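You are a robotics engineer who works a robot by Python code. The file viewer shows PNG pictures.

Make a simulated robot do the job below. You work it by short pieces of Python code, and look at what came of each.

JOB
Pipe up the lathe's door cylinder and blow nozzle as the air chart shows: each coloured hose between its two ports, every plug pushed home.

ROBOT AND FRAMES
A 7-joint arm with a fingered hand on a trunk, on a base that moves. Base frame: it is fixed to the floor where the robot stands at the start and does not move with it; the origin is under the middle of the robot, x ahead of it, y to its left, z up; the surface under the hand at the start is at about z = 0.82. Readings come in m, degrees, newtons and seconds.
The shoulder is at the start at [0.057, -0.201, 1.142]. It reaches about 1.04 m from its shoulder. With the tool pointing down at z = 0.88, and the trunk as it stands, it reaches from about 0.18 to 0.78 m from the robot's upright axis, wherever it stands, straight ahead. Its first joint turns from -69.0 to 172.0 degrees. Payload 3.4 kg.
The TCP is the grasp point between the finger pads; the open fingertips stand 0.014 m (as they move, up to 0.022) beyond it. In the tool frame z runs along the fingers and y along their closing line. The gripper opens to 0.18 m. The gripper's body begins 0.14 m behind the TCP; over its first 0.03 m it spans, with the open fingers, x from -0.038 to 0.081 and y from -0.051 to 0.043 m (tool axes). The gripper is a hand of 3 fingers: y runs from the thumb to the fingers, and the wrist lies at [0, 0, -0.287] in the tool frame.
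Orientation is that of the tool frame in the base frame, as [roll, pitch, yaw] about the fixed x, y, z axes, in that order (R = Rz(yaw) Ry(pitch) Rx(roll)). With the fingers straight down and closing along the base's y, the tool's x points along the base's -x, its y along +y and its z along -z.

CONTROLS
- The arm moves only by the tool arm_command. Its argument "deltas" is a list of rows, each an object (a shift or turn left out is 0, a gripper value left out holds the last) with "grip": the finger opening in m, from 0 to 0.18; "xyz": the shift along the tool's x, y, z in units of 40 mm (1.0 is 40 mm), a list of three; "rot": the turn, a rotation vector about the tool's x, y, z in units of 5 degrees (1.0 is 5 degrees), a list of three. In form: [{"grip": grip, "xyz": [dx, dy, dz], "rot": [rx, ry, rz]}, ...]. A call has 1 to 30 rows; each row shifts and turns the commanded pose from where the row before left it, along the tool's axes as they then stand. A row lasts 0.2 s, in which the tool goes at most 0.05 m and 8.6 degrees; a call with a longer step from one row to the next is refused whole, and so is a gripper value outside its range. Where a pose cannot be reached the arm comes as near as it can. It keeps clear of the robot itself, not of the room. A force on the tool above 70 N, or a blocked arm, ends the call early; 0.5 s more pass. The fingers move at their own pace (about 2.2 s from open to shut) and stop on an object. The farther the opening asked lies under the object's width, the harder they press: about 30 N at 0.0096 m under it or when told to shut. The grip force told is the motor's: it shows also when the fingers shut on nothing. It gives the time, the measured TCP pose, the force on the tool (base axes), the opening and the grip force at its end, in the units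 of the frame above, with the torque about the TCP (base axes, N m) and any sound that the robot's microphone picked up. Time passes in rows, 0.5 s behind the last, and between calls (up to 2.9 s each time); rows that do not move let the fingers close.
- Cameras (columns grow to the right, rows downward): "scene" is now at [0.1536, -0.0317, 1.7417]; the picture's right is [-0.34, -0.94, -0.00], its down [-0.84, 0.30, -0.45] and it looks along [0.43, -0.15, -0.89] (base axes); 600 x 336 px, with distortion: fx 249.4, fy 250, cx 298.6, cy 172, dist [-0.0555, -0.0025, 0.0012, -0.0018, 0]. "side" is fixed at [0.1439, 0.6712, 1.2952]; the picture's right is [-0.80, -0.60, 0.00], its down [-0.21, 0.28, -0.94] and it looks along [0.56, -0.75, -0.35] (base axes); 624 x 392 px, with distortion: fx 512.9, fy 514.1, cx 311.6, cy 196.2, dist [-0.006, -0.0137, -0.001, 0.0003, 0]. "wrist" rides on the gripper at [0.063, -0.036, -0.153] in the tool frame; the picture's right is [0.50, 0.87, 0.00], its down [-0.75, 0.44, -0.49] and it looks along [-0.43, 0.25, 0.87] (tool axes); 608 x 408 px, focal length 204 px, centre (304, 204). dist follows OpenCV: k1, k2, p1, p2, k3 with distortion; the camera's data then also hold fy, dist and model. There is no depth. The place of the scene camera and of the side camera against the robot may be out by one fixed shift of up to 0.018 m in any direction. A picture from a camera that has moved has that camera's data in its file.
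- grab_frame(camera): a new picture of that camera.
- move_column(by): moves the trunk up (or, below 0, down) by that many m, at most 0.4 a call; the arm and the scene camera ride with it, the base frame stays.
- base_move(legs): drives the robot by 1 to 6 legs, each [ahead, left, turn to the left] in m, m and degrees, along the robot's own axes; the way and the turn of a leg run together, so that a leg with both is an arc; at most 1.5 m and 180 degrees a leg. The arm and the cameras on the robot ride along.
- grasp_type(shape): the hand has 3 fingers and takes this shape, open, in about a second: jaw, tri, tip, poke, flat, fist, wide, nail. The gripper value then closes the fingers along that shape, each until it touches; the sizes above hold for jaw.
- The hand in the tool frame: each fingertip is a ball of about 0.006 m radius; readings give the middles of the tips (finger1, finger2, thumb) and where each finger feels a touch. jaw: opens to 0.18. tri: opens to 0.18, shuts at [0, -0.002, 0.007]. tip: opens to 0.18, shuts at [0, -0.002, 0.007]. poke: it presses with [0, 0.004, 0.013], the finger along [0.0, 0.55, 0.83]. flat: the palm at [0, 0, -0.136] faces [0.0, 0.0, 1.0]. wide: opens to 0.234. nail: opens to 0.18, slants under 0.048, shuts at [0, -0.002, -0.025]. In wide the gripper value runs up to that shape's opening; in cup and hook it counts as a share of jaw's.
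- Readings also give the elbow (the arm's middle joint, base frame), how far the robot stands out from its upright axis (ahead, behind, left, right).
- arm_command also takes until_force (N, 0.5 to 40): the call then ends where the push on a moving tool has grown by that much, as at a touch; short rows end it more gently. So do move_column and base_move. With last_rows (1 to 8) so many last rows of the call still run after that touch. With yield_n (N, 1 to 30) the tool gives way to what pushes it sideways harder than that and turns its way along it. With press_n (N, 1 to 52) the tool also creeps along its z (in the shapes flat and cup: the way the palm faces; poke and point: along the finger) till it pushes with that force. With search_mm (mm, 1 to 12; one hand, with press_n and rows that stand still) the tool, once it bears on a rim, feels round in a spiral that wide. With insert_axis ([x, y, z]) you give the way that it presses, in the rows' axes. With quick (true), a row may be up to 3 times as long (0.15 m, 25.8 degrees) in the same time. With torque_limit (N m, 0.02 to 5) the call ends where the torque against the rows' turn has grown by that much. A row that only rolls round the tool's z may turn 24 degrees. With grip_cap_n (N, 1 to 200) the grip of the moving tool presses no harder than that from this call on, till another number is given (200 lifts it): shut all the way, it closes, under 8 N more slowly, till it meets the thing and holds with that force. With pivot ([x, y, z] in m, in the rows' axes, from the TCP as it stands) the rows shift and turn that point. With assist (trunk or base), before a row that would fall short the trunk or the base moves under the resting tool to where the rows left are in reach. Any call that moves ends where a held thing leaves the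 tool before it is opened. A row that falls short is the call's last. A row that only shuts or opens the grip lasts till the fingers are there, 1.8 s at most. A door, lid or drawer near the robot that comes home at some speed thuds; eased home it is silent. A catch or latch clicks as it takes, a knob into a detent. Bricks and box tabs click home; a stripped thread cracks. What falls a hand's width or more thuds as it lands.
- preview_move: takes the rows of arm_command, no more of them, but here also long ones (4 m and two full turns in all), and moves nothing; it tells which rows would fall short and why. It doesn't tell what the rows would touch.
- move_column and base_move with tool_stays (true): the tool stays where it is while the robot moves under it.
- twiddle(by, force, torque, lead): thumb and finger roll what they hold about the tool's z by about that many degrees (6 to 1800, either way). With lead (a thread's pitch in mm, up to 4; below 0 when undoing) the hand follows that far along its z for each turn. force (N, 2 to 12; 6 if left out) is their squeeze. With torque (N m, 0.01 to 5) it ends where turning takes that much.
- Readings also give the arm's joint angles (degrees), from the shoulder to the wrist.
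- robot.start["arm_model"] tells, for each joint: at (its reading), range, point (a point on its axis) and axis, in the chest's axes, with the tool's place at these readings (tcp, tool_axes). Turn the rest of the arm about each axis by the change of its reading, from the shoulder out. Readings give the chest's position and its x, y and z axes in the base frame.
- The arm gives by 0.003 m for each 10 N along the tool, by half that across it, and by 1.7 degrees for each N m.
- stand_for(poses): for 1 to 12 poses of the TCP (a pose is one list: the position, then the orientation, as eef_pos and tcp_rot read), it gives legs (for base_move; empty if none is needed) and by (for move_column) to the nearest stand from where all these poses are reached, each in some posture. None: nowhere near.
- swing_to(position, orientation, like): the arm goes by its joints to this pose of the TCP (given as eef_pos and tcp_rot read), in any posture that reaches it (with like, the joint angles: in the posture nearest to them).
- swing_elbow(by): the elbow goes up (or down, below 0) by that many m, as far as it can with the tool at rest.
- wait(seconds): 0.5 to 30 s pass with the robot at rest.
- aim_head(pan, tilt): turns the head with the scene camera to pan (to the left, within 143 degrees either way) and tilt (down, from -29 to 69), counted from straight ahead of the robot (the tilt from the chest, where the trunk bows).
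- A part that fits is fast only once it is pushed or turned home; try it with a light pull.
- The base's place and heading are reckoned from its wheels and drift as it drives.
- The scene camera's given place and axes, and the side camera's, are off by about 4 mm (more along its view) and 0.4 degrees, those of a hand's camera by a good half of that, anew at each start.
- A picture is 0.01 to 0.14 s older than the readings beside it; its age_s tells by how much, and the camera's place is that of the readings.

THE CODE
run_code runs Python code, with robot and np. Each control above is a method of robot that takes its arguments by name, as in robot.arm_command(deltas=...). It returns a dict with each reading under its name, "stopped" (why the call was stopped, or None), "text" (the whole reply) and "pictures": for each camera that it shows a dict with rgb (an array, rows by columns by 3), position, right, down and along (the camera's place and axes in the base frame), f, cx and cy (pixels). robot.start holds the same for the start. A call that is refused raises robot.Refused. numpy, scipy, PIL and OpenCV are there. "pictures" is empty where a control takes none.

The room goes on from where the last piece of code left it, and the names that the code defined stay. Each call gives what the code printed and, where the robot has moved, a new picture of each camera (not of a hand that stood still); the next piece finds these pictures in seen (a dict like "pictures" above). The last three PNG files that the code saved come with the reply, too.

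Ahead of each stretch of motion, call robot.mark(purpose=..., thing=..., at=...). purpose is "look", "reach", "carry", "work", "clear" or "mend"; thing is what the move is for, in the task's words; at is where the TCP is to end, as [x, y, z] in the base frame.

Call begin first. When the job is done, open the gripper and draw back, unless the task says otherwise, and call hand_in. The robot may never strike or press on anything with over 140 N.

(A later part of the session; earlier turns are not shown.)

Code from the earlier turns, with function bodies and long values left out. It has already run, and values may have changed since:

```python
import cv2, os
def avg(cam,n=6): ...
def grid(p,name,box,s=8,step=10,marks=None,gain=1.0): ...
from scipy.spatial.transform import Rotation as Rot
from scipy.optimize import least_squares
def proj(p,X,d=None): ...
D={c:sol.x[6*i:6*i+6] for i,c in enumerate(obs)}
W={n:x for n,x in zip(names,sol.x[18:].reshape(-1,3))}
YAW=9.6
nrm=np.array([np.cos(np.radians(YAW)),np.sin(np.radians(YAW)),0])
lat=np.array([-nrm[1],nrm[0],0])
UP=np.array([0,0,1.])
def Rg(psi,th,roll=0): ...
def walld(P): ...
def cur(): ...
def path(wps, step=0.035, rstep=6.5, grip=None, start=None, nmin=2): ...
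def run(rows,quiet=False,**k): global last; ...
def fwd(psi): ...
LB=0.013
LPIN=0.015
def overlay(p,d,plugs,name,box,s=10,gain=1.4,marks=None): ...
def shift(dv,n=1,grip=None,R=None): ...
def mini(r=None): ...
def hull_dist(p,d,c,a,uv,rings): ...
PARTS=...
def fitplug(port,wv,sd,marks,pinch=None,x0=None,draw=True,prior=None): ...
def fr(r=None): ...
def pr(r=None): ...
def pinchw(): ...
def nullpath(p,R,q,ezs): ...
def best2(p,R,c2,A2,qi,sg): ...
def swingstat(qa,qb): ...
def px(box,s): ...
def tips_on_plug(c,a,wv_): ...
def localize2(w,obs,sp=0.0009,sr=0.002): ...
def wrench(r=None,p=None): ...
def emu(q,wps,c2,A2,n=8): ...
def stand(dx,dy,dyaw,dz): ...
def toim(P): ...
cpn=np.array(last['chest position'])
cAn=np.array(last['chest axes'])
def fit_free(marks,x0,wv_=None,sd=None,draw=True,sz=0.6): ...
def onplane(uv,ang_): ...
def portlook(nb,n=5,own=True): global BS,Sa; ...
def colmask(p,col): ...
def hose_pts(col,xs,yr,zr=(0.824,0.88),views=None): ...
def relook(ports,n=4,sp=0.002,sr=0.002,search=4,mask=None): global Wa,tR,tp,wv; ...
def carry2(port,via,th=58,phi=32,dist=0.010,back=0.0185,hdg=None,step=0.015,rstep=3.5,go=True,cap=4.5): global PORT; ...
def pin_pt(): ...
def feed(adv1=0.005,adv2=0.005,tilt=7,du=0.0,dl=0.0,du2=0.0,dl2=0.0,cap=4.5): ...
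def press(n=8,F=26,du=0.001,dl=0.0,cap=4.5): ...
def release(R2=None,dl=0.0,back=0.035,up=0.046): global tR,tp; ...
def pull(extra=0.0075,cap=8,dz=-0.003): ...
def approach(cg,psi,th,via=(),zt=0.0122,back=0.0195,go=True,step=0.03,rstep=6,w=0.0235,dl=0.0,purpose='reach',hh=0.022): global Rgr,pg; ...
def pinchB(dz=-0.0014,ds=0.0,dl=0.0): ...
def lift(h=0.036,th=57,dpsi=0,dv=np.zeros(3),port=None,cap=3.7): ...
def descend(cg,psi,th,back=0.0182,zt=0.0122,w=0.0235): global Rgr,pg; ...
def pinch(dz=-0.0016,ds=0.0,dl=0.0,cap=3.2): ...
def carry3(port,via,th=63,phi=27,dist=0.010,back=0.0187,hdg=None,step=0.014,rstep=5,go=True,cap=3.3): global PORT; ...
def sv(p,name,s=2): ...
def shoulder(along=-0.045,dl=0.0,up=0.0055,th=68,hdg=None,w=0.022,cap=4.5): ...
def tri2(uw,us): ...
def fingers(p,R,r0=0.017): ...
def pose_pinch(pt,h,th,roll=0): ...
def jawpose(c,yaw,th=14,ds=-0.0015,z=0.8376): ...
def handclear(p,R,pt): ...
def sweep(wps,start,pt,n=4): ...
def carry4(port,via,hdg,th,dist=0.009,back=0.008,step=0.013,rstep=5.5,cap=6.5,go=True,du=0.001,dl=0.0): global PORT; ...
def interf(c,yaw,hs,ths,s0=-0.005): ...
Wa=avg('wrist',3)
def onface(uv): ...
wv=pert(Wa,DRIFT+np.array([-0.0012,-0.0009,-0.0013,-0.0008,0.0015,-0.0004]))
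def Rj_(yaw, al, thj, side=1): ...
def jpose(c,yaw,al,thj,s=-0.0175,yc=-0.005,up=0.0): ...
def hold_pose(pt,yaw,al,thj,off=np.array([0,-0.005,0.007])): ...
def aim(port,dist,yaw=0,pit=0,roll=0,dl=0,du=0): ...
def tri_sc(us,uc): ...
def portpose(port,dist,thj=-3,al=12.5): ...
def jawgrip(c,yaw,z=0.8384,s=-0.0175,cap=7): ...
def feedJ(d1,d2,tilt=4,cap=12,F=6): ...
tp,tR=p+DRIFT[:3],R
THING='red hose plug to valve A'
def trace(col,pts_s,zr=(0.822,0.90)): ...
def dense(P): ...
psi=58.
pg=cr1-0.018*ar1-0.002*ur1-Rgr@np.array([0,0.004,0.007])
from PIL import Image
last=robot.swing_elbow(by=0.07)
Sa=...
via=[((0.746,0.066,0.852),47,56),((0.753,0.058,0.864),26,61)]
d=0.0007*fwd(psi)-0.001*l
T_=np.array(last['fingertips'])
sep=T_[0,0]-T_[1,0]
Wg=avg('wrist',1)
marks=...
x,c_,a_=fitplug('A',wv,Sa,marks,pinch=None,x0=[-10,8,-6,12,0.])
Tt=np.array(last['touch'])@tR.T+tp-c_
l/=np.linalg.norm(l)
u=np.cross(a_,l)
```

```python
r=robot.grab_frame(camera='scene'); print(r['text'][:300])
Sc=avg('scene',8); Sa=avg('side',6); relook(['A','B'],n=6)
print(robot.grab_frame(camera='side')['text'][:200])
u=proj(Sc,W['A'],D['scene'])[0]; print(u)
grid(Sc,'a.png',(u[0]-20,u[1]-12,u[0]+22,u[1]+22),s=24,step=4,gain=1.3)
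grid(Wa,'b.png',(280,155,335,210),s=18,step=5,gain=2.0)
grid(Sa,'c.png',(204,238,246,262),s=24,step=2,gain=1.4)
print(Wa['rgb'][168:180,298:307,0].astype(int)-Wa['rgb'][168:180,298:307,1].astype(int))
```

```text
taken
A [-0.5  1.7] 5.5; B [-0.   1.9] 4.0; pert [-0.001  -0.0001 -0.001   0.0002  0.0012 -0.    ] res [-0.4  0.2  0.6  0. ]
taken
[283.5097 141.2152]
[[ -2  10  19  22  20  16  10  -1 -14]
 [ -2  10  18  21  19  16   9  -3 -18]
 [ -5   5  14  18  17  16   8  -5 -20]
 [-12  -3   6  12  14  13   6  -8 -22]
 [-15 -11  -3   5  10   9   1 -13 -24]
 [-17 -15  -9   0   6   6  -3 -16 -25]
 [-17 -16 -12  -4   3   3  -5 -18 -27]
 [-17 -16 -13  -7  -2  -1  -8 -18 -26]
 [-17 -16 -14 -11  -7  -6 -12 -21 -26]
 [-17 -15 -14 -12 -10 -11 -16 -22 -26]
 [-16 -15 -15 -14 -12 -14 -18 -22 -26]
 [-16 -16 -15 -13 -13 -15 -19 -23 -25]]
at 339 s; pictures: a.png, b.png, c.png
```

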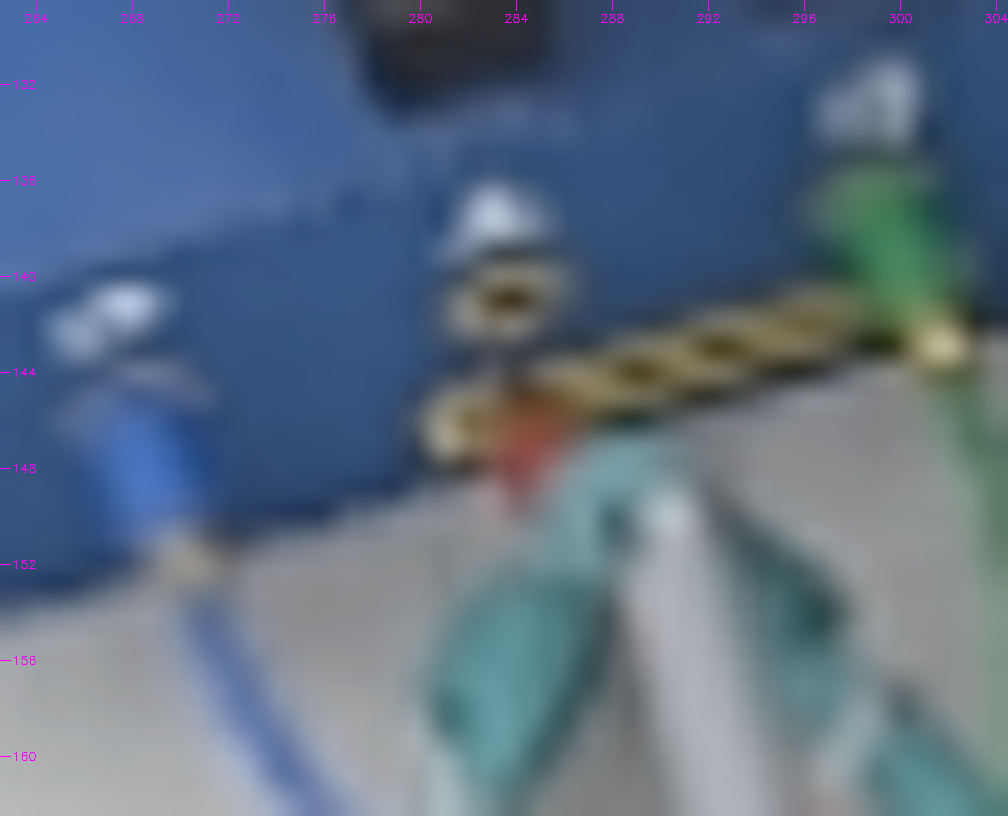

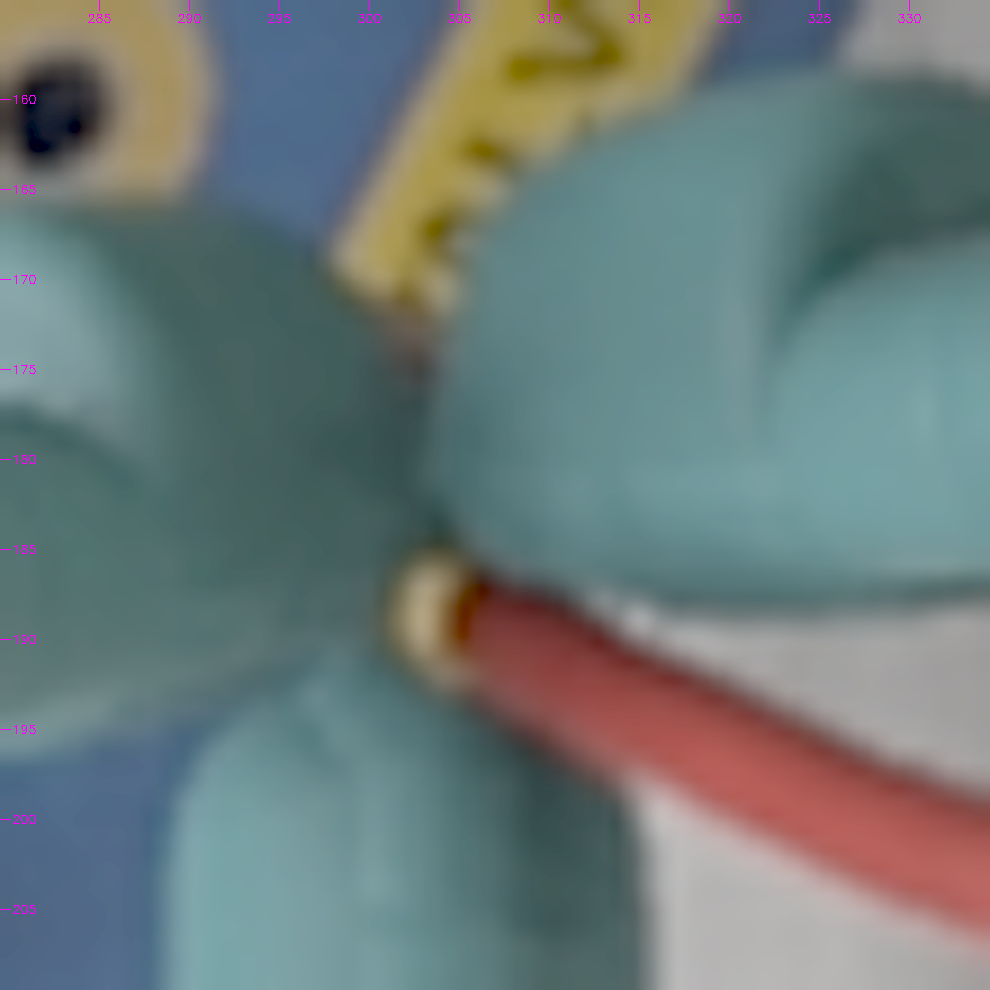

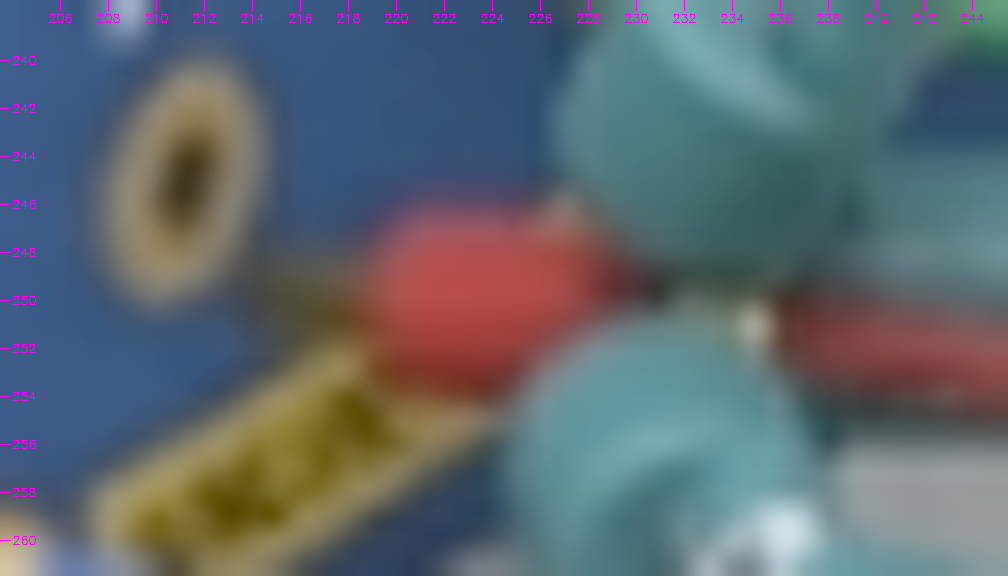

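```python
def pose_(x,port='A'):
    tip=W[port]+(x[0]*nrm+x[1]*lat+x[2]*UP)/1000
    a=np.cos(np.radians(x[4]))*fwd(YAW+x[3])+np.sin(np.radians(x[4]))*UP
    return tip-(LB+LPIN)*a,a
sm=[('pin',(213.5,249.6),0.7),('pin',(216.5,248.2),0.5),('pin',(216.5,251.9),0.6),('body',(222.5,246.3),0.3),('body',(222.5,254.2),0.4),('body',(218.8,250),0.4)]
def ff(x,left):
    c,a=pose_([x[0],left,x[1],x[2],x[3]])
    o=[hull_dist(Sa,D['side'],c,a,m[1],PARTS[m[0]])/m[2] for m in sm]
    o+=list((proj(Sa,c-0.0204*a,D['side'])[0]-[235.0,251.3])/0.8)+list((proj(wv,c-0.0204*a,D['wrist'])[0]-[307,190.3])/1.0)
    return np.array(o)
ims=[]
for left in [0,3,6,9]:
    s=least_squares(ff,[-9,-5,5,-5.],args=(left,)); x=[s.x[0],left,*s.x[1:]]; c,a=pose_(x)
    print(np.round(x,1),'cost %.1f'%s.cost,'wrist body edge %.1f'%hull_dist(wv,D['wrist'],c,a,(302.5,172.3),PARTS['body']),'pin px',proj(wv,c+0.028*a,D['wrist'])[0].round(1))
    S2=dict(Sc); S2['cx']=Sc['cx']+0.2; S2['cy']=Sc['cy']-0.3
    overlay(S2,D['scene'],[(c,a),(W['P']-0.013*nrm,nrm),(W['B']-0.013*nrm,nrm)],'t.png',(264,134,305,156),s=18,gain=1.3); ims.append(np.array(Image.open('t.png')))
Image.fromarray(np.vstack([np.hstack(ims[:2]),np.hstack(ims[2:])])).save('a.png')
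```

```text
[-8.2  0.  -7.  -1.3 -6.2] cost 3.6 wrist body edge -1.3 pin px [290.8 166.2]
[-9.3  3.  -5.6  2.5 -5.4] cost 2.3 wrist body edge 0.5 pin px [288.8 168.8]
[-10.4   6.   -4.3   6.3  -4.6] cost 2.4 wrist body edge 2.4 pin px [286.8 171.5]
[-11.7   9.   -2.8  10.1  -3.5] cost 3.2 wrist body edge 4.1 pin px [284.8 174.2]
at 339 s; pictures: t.png, a.png
```

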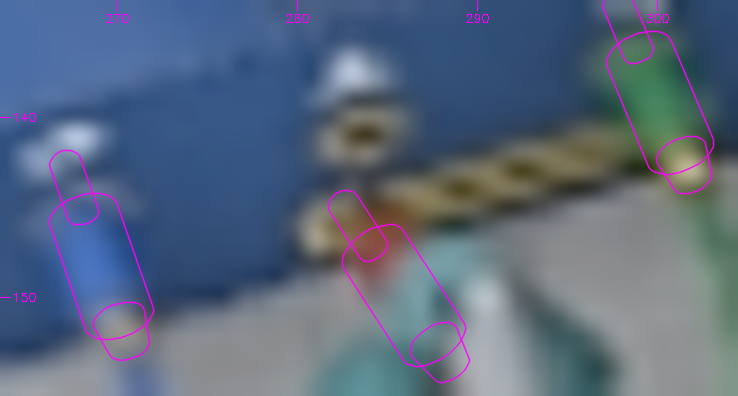

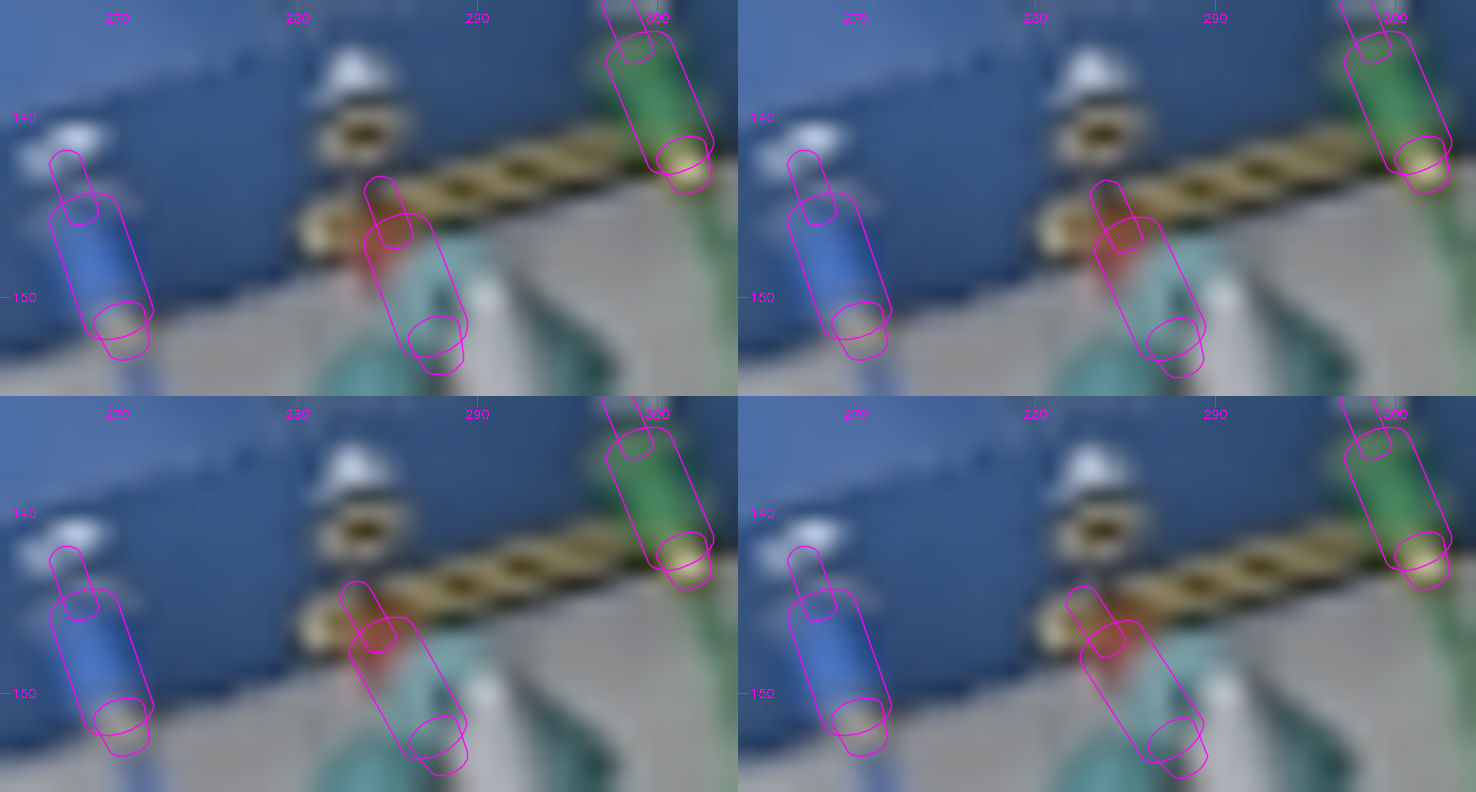

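```python
Pp=pin_pt(); d1=0.006*nrm+0.0057*UP-0.0033*lat; d15=d1+0.005*nrm; d2=d15+0.006*nrm-0.003*UP+0.0015*lat
Q=Rot.from_rotvec(-lat*np.radians(3)).as_matrix()
rows=path([(tp+d1,tR)],step=0.005,start=(tp,tR))+[{}]+path([(tp+d15,tR),(Pp+d2+Q@(tp-Pp),Q@tR)],step=0.003,rstep=2,start=(tp+d1,tR))+[{}]
t=robot.preview_move(deltas=rows)['text']; print(len(rows),t.split('\n')[0])
robot.mark(purpose='work',thing='push home: '+THING,at=[float(v) for v in W['A']-0.031*nrm+0.0055*UP])
run(rows,quiet=True,grip_cap_n=4.5,until_force=5); mini(); print(fr(),wrench(),last['joint angles'])
portlook(['B'],n=2,own=False)
```

```text
10 every row is in reach
341.6 w 0.0083 F 4.7 ft [-1.0, 0.8, -1.0] tips [[8.8, 2.3, 7.0], [-8.5, 5.2, 7.4], [-0.1, -6.5, 4.7]] touch [[0.0036, 0.0023, 0.0066], [-0.0045, 0.0034, 0.0085], [-0.0003, -0.0033, 0.009]] stopped in row 10: the force on the tool changed by as much as was asked; the commanded pose now lies on the row's line, as far along as the tool got
[-0.9  1.  -1. ] (array([-0.9,  1. , -1. ]), array([  2., -54., -54.])) [108.4, 46.9, -92.0, 125.9, -155.8, 85.2, 89.4]
B [0.9 0.3] 5.0; pert [-0.     -0.0008 -0.0002 -0.0003  0.0001 -0.0005] res [ 0.1 -0.1]
TCP from port [-46.6  -2.    8.5] ring px wrist [291.3 170.6] side [211.2 245.1]
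side box (202, 234, 240, 258, 21)
at 342 s; pictures: scene, wrist, side, a.png, b.png
```

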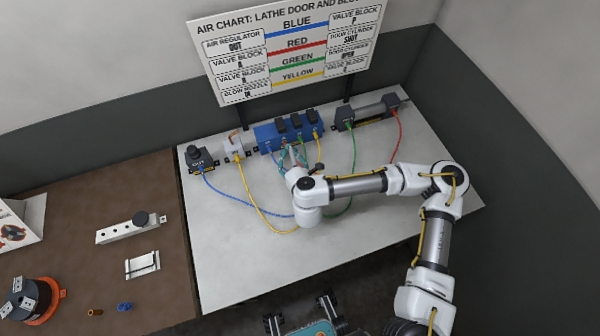

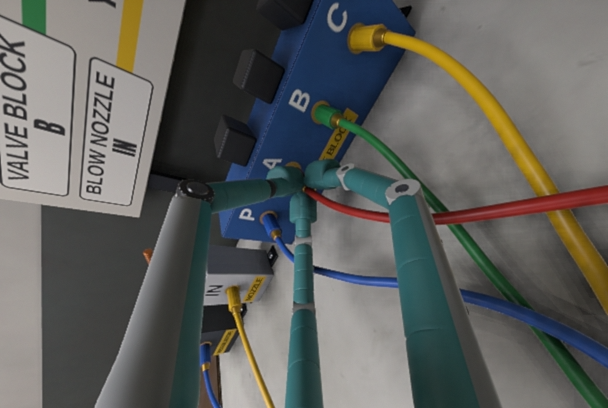

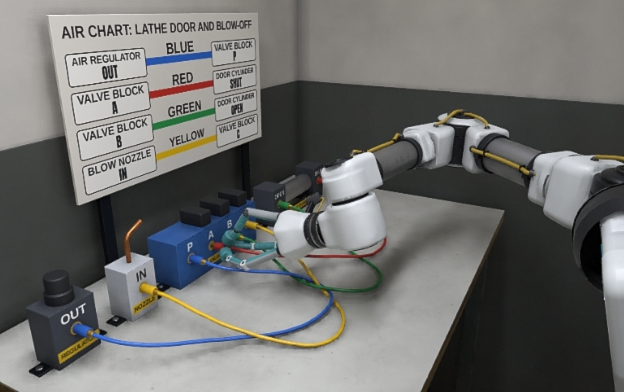

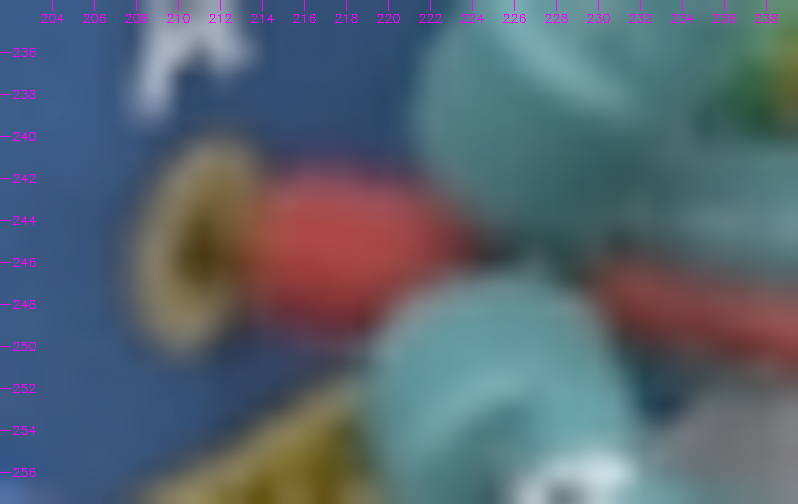

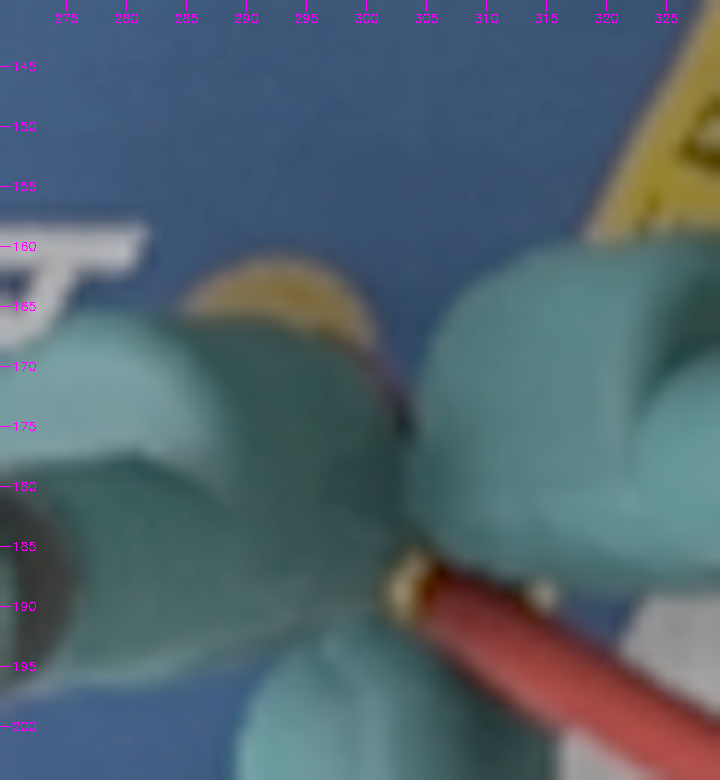

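```python
Sa=avg('side',6); Sc=avg('scene',6); relook(['B'],n=4)
marks=[('s','body',(217,241.6),0.3),('s','body',(217.5,249.7),0.4),('s','body',(213.3,245.3),0.5),('s','body',(220,242.2),0.4),('s','pt',(229.3,246.9),-20.4,0.8),
('w','pt',(306.5,189.6),-20.4,1.0),('w','body',(302,170.6),0.6)]
x,c_,a_=fitplug('A',wv,Sa,marks,pinch=None,x0=[5,0,0,3,-3.])
tips_on_plug(c_,a_,wv)
overlay(S2|{'rgb':Sc['rgb']},D['scene'],[(c_,a_),(W['P']-0.013*nrm,nrm),(W['B']-0.013*nrm,nrm)],'c.png',(264,134,305,156),s=22,gain=1.3)
```

```text
B [0.9 0.3] 4.6; pert [-0.     -0.0008 -0.0002 -0.0003  0.0001 -0.0005] res [ 0.1 -0.1]
tip along,left,up [mm], yaw,pitch [ 5.9 -1.3  0.   0.4 -3.9] +- [1.  0.9 0.8 1.7 1.8] res [ 0.  -0.3  0.4  0.5  0.1  0.   0.5  1.1 -0.6 -0.4  0. ]
tips on plug (s,left,up) [[-20.0, -9.7, 0.3], [-18.7, 7.6, -2.3], [-18.4, -1.0, 9.5]]
at 342 s; pictures: a.png, b.png, c.png
```

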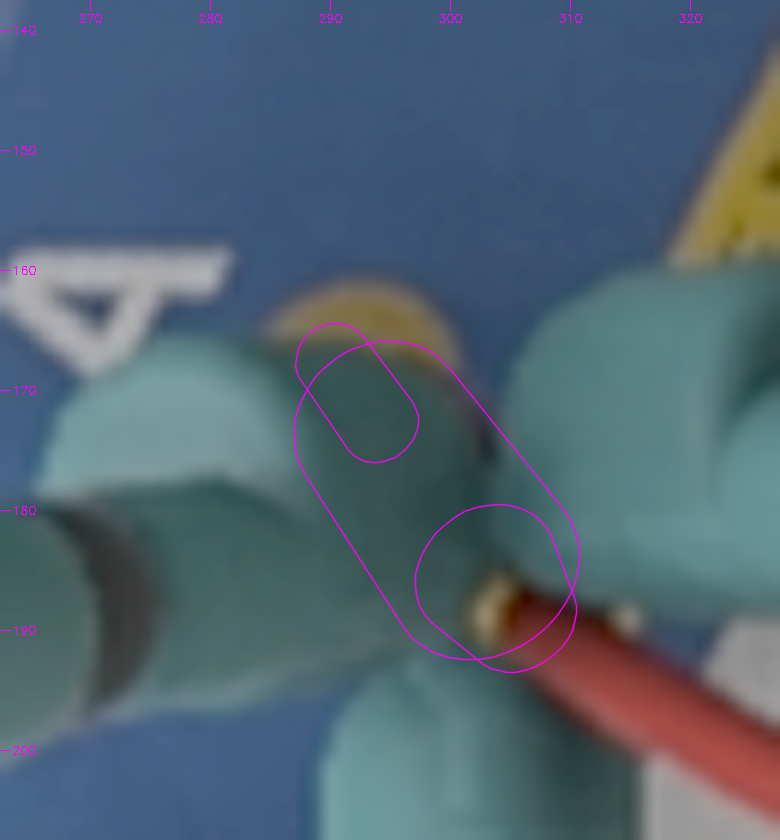

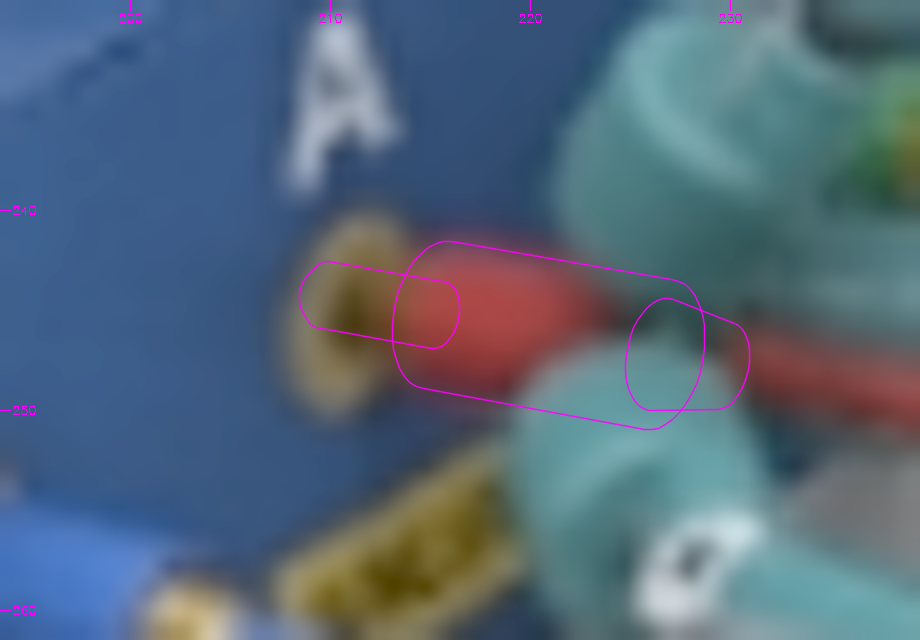

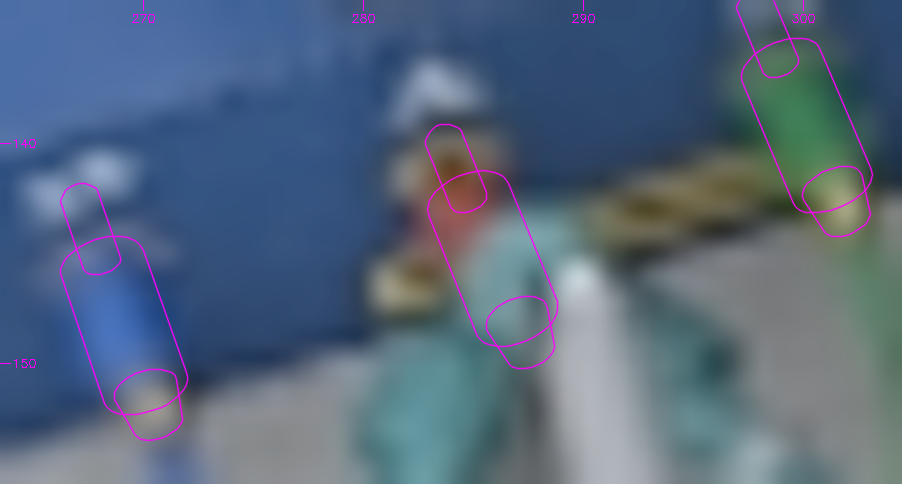

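```python
robot.mark(purpose='work',thing='push home: '+THING,at=[float(v) for v in W['A']-0.031*nrm+0.0055*UP])
run(shift(-0.0025*UP+0.0013*lat+0.002*nrm,2),quiet=True,grip_cap_n=4.5); mini(); print(fr(),pr())
press(n=9,F=27,du=0.001)
portlook(['B'],n=3,own=False)
```

```text
342.3 w 0.0084 F 4.3 ft [-3.1, -1.5, -0.7] tips [[8.8, 2.3, 7.0], [-8.5, 5.2, 7.4], [-0.1, -6.5, 4.7]] touch [[0.0047, 0.0012, 0.0069], [-0.0056, 0.0037, 0.0076], [-0.0004, -0.0038, 0.0092]] None
[-3.3 -1.  -0.7] [-47.2  -0.4   8.6]
344.6 w 0.01 F 4.5 ft [-22.9, -4.9, 2.8] tips [[9.1, 3.9, 6.5], [-7.5, 7.6, 7.3], [0.3, -1.6, 2.9]] touch [[0.0063, 0.0038, 0.0094], [-0.0044, 0.0068, 0.0085], [0.0, -0.0013, 0.0086]] None
['heard: snap'] [-16.6  -0.8   2.1] [-33.    3.    7.9] (array([-23.4,  -1. ,   2.8]), array([ 15., -42.,  74.]))
B [-0.2  0.7] 4.7; pert [-0.0003  0.0002 -0.0004  0.      0.0004  0.0001] res [0.1 0.1]
TCP from port [-32.9   0.8   8.9] ring px wrist [297.7 174.2] side [211.2 245.1]
side box (202, 234, 240, 258, 21)
at 345 s; pictures: scene, wrist, side, a.png, b.png
```

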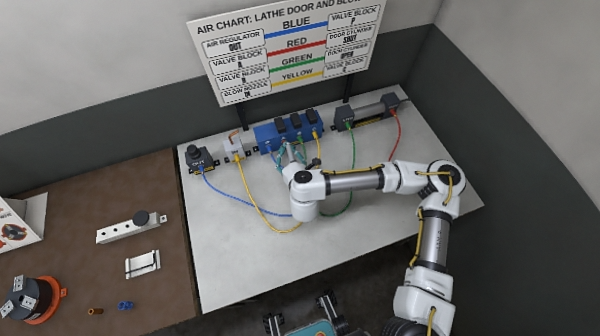

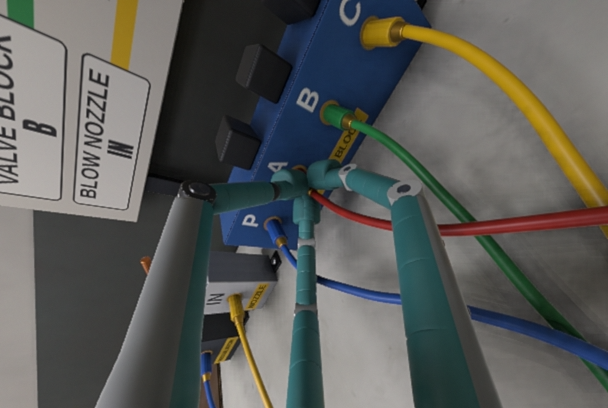

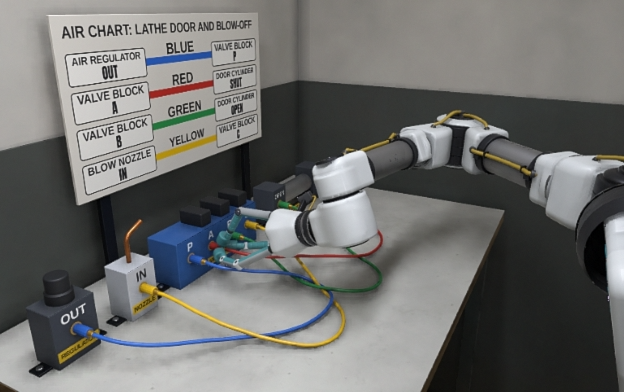

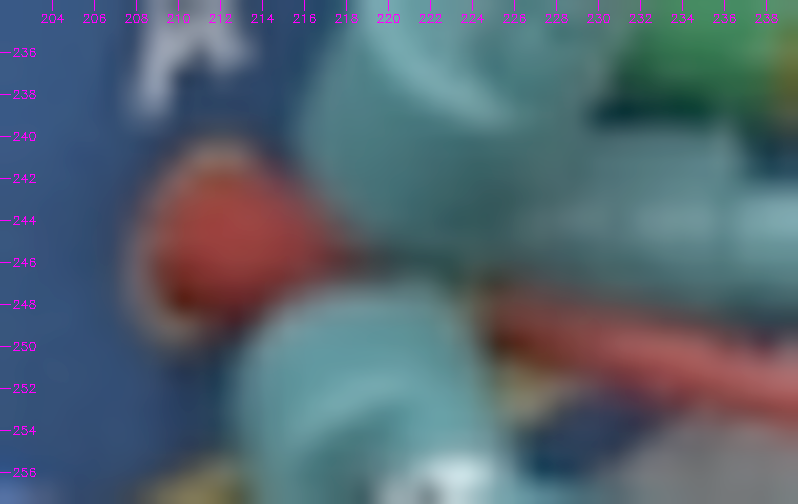

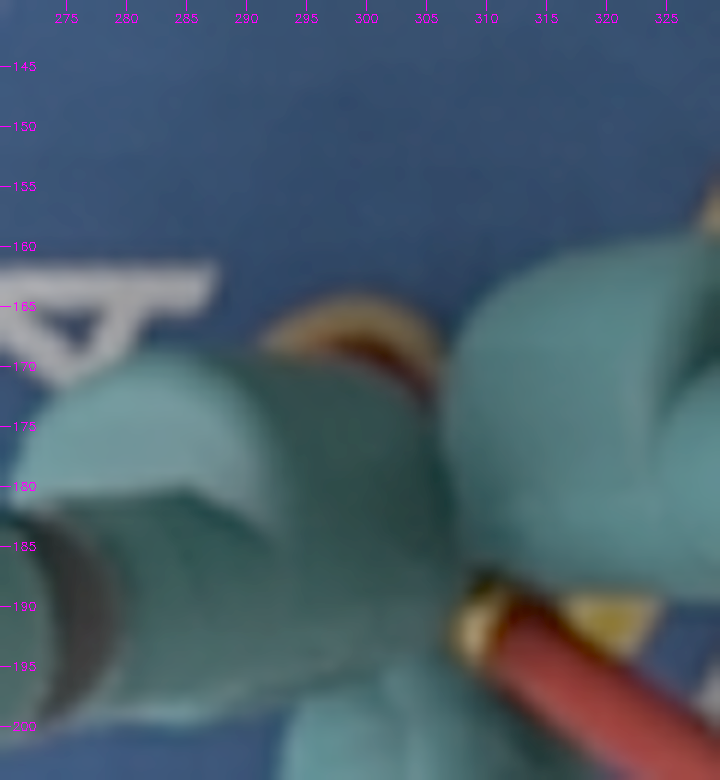

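```python
pull(extra=0.0085,cap=10)
portlook(['B'],n=3,own=False)
```

```text
346.1 w 0.005 F 10.3 ft [2.1, 1.0, 2.9] tips [[7.0, -1.5, 5.7], [-6.8, -0.7, 7.0], [-0.2, -3.1, 5.3]] touch [[0.0039, -0.0001, 0.0095], [-0.0036, 0.0023, 0.0114], None] None
pull [2.6 1.  2.2] [-41.1   2.1   5.8]
B [-0.9  0.4] 4.9; pert [-0.0002  0.0007 -0.0002  0.0003  0.0003  0.0005] res [-0.   0.1]
TCP from port [-40.    0.1   5.4] ring px wrist [291.8 170.5] side [211.2 245.1]
side box (202, 234, 240, 258, 21)
at 346 s; pictures: scene, wrist, side, a.png, b.png
```

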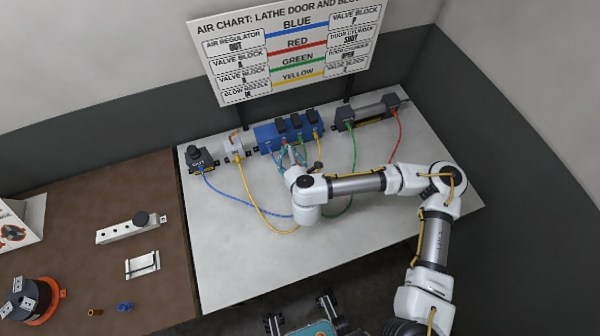

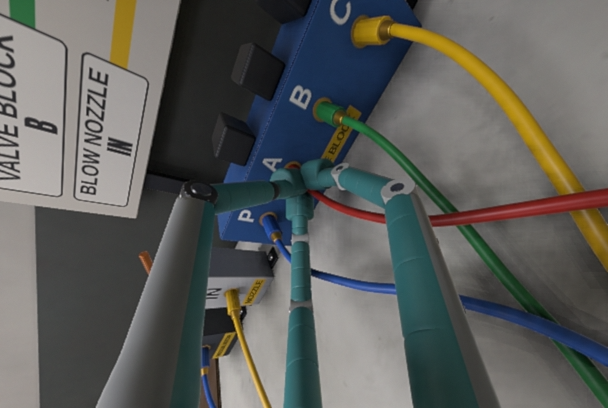

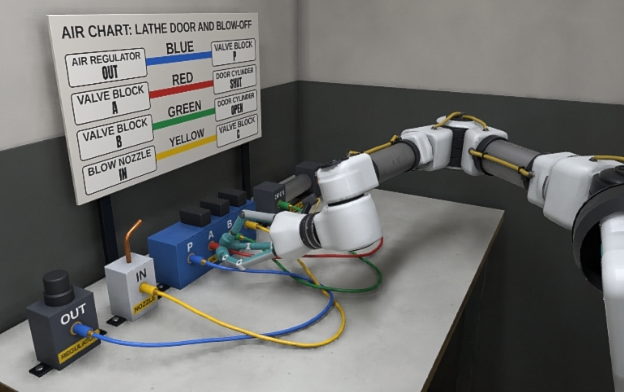

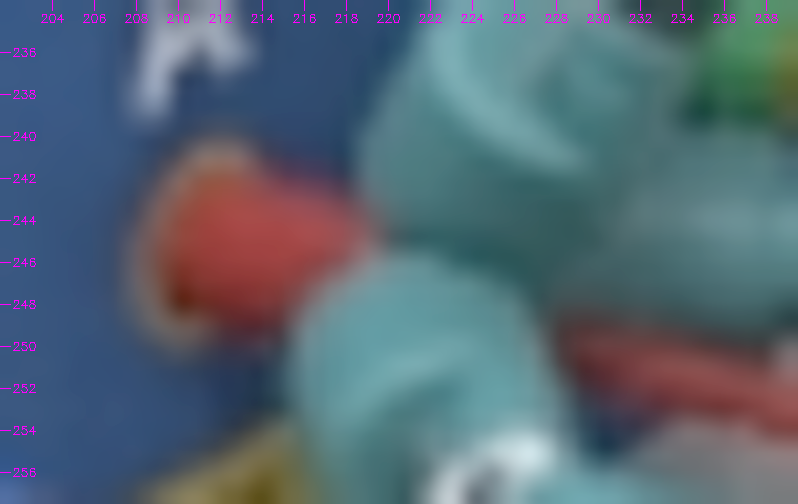

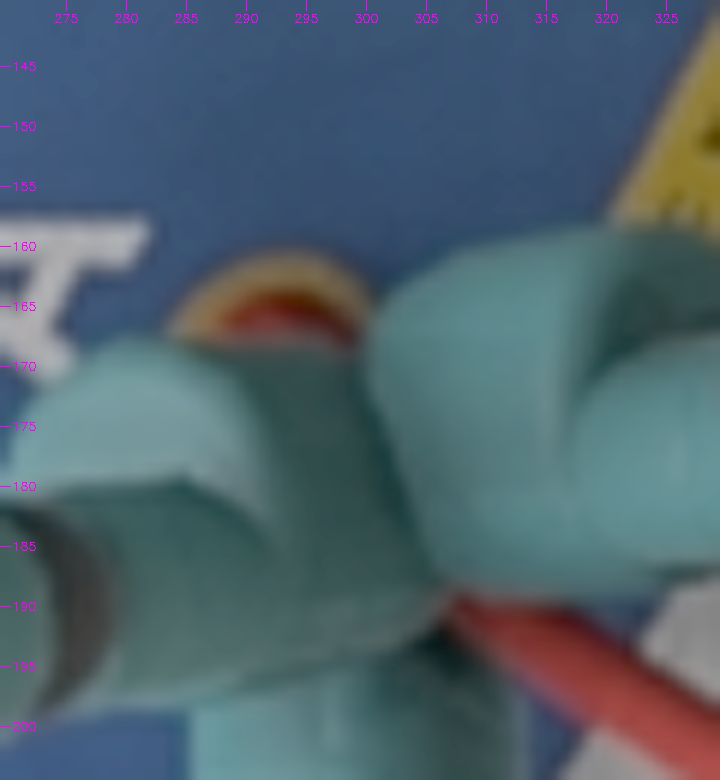

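```python
p0_,R0_=cur(); h=np.degrees(np.arctan2(R0_[1,2],R0_[0,2]))
pf=np.array([0.68,0.02,1.09]); Rf=Rg(h+8,50)
wps=[(p0_-0.007*nrm+0.016*UP,R0_),(p0_-0.035*nrm+0.06*UP,R0_),(pf,Rf)]
rows=[{'grip':0.032}]+path(wps,step=0.032,rstep=6); rows[5]['grip']=0.09
t=robot.preview_move(deltas=rows)['text']; o=emu(np.array(last['joint angles']),wps,cpn,cAn,n=4)
print(len(rows),t.split('\n')[0],o[-1][0].round(),'min wall %.3f'%min(walld(k[2][3]) for k in o),'elbow',o[-1][2][3].round(3),'wrist',o[-1][2][5].round(3))
if t.startswith('every') and min(walld(k[2][3]) for k in o)>0.13:
    robot.mark(purpose='clear',thing='red plug in valve port A',at=[float(v) for v in pf])
    run(rows,quiet=True,grip_cap_n=4); mini(); print(last['text'])
```

```text
10 every row is in reach [ 129.   56.  -72.  118. -104.   92.   58.] min wall 0.243 elbow [ 0.436 -0.36   1.151] wrist [ 0.465 -0.026  1.275]
350.1 w 0.0905 F 0.2 ft [-0.7, -0.1, 0.0] tips [[44.5, 26.1, 8.2], [-44.3, 25.0, 6.9], [0.6, -50.9, 7.7]] touch None None
clock: 350.1
eef_pos: [0.6792, 0.0196, 1.087]
tcp_rot: [-129.9, -0.2, -77.9]
ft_force: [-0.7, -0.1, 0.0]
torque: [0.02, -0.02, -0.01]
width: 0.0905
finger_force: 0.2
shape: jaw
fingertips: [[0.0445, 0.0261, 0.0082], [-0.0443, 0.025, 0.0069], [0.0006, -0.0509, 0.0077]]
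joint angles: [130.5, 55.3, -72.6, 118.6, -103.4, 92.4, 59.3]
elbow: [0.4349, -0.3586, 1.1537]
joints allow a turn about the tool's z of: [110.0, -230.0]
trunk travel left (down, up): [-0.155, 0.387]
robot x, y, heading: [0.0359, 0.081, 10.1]
stands out: [0.669, 0.272, 0.268, 0.582]
chest position: [0.1203, 0.0897, 1.048]
chest axes: [[0.9483, 0.1697, -0.2683], [-0.1749, 0.9846, 0.0045], [0.2649, 0.0426, 0.9633]]
head pan, tilt: [-19.9, 62.7]
at 350 s; pictures: scene, wrist, side
```

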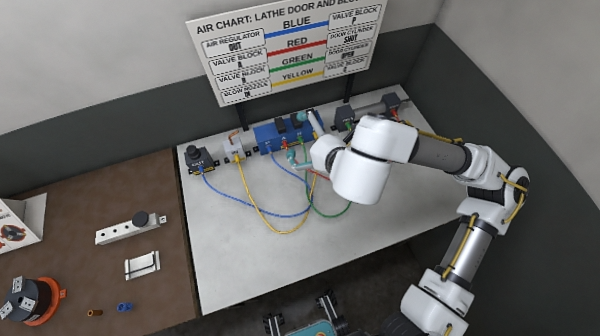

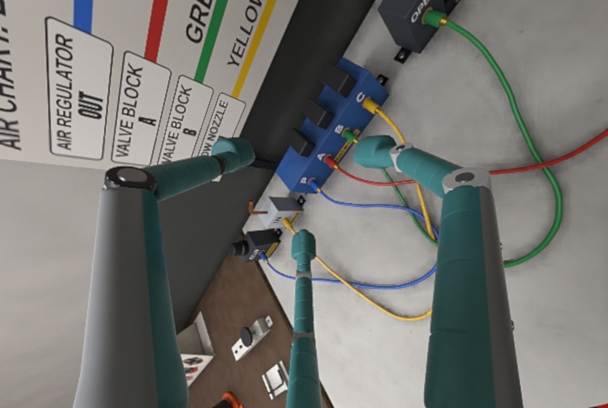

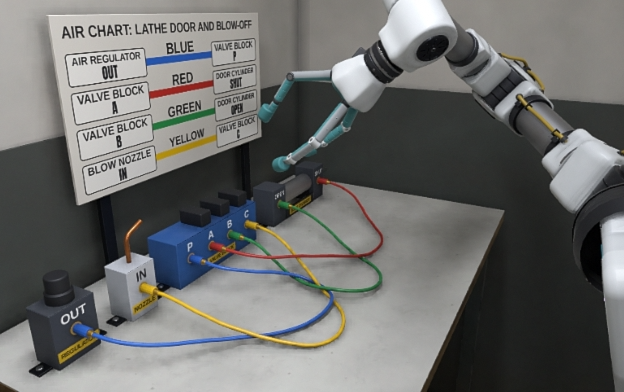

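```python
Sa=avg('side',10); ims=[]
for k in W:
    c=W[k]-0.013*nrm; u=proj(Sa,c,D['side'])[0]
    overlay(Sa,D['side'],[(c,nrm)],'t.png',(int(u[0])-16,int(u[1])-14,int(u[0])+14,int(u[1])+10),s=13,gain=1.4)
    im=np.array(Image.open('t.png')); cv2.putText(im,k,(250,300),0,1.0,(255,255,255),2); ims.append(im)
print(list(W))
Image.fromarray(np.vstack([np.hstack(ims[:4]),np.hstack(ims[4:8])])).save('a.png')
grid(Sa,'b.png',(15,140,400,385),s=4,step=50,gain=1.2)
grid(Sa,'c.png',(40,5,275,210),s=5,step=500,gain=1.1)
```

```text
['OUT', 'IN', 'P', 'A', 'B', 'C', 'OPEN', 'SHUT', 'g1', 'g1t', 'g2', 'g2t', 'r1', 'r1t', 'r2', 'r2t', 'b1', 'b1t', 'b2', 'b2t', 'y1', 'y1t', 'y2', 'y2t']
at 350 s; pictures: a.png, b.png, c.png
```

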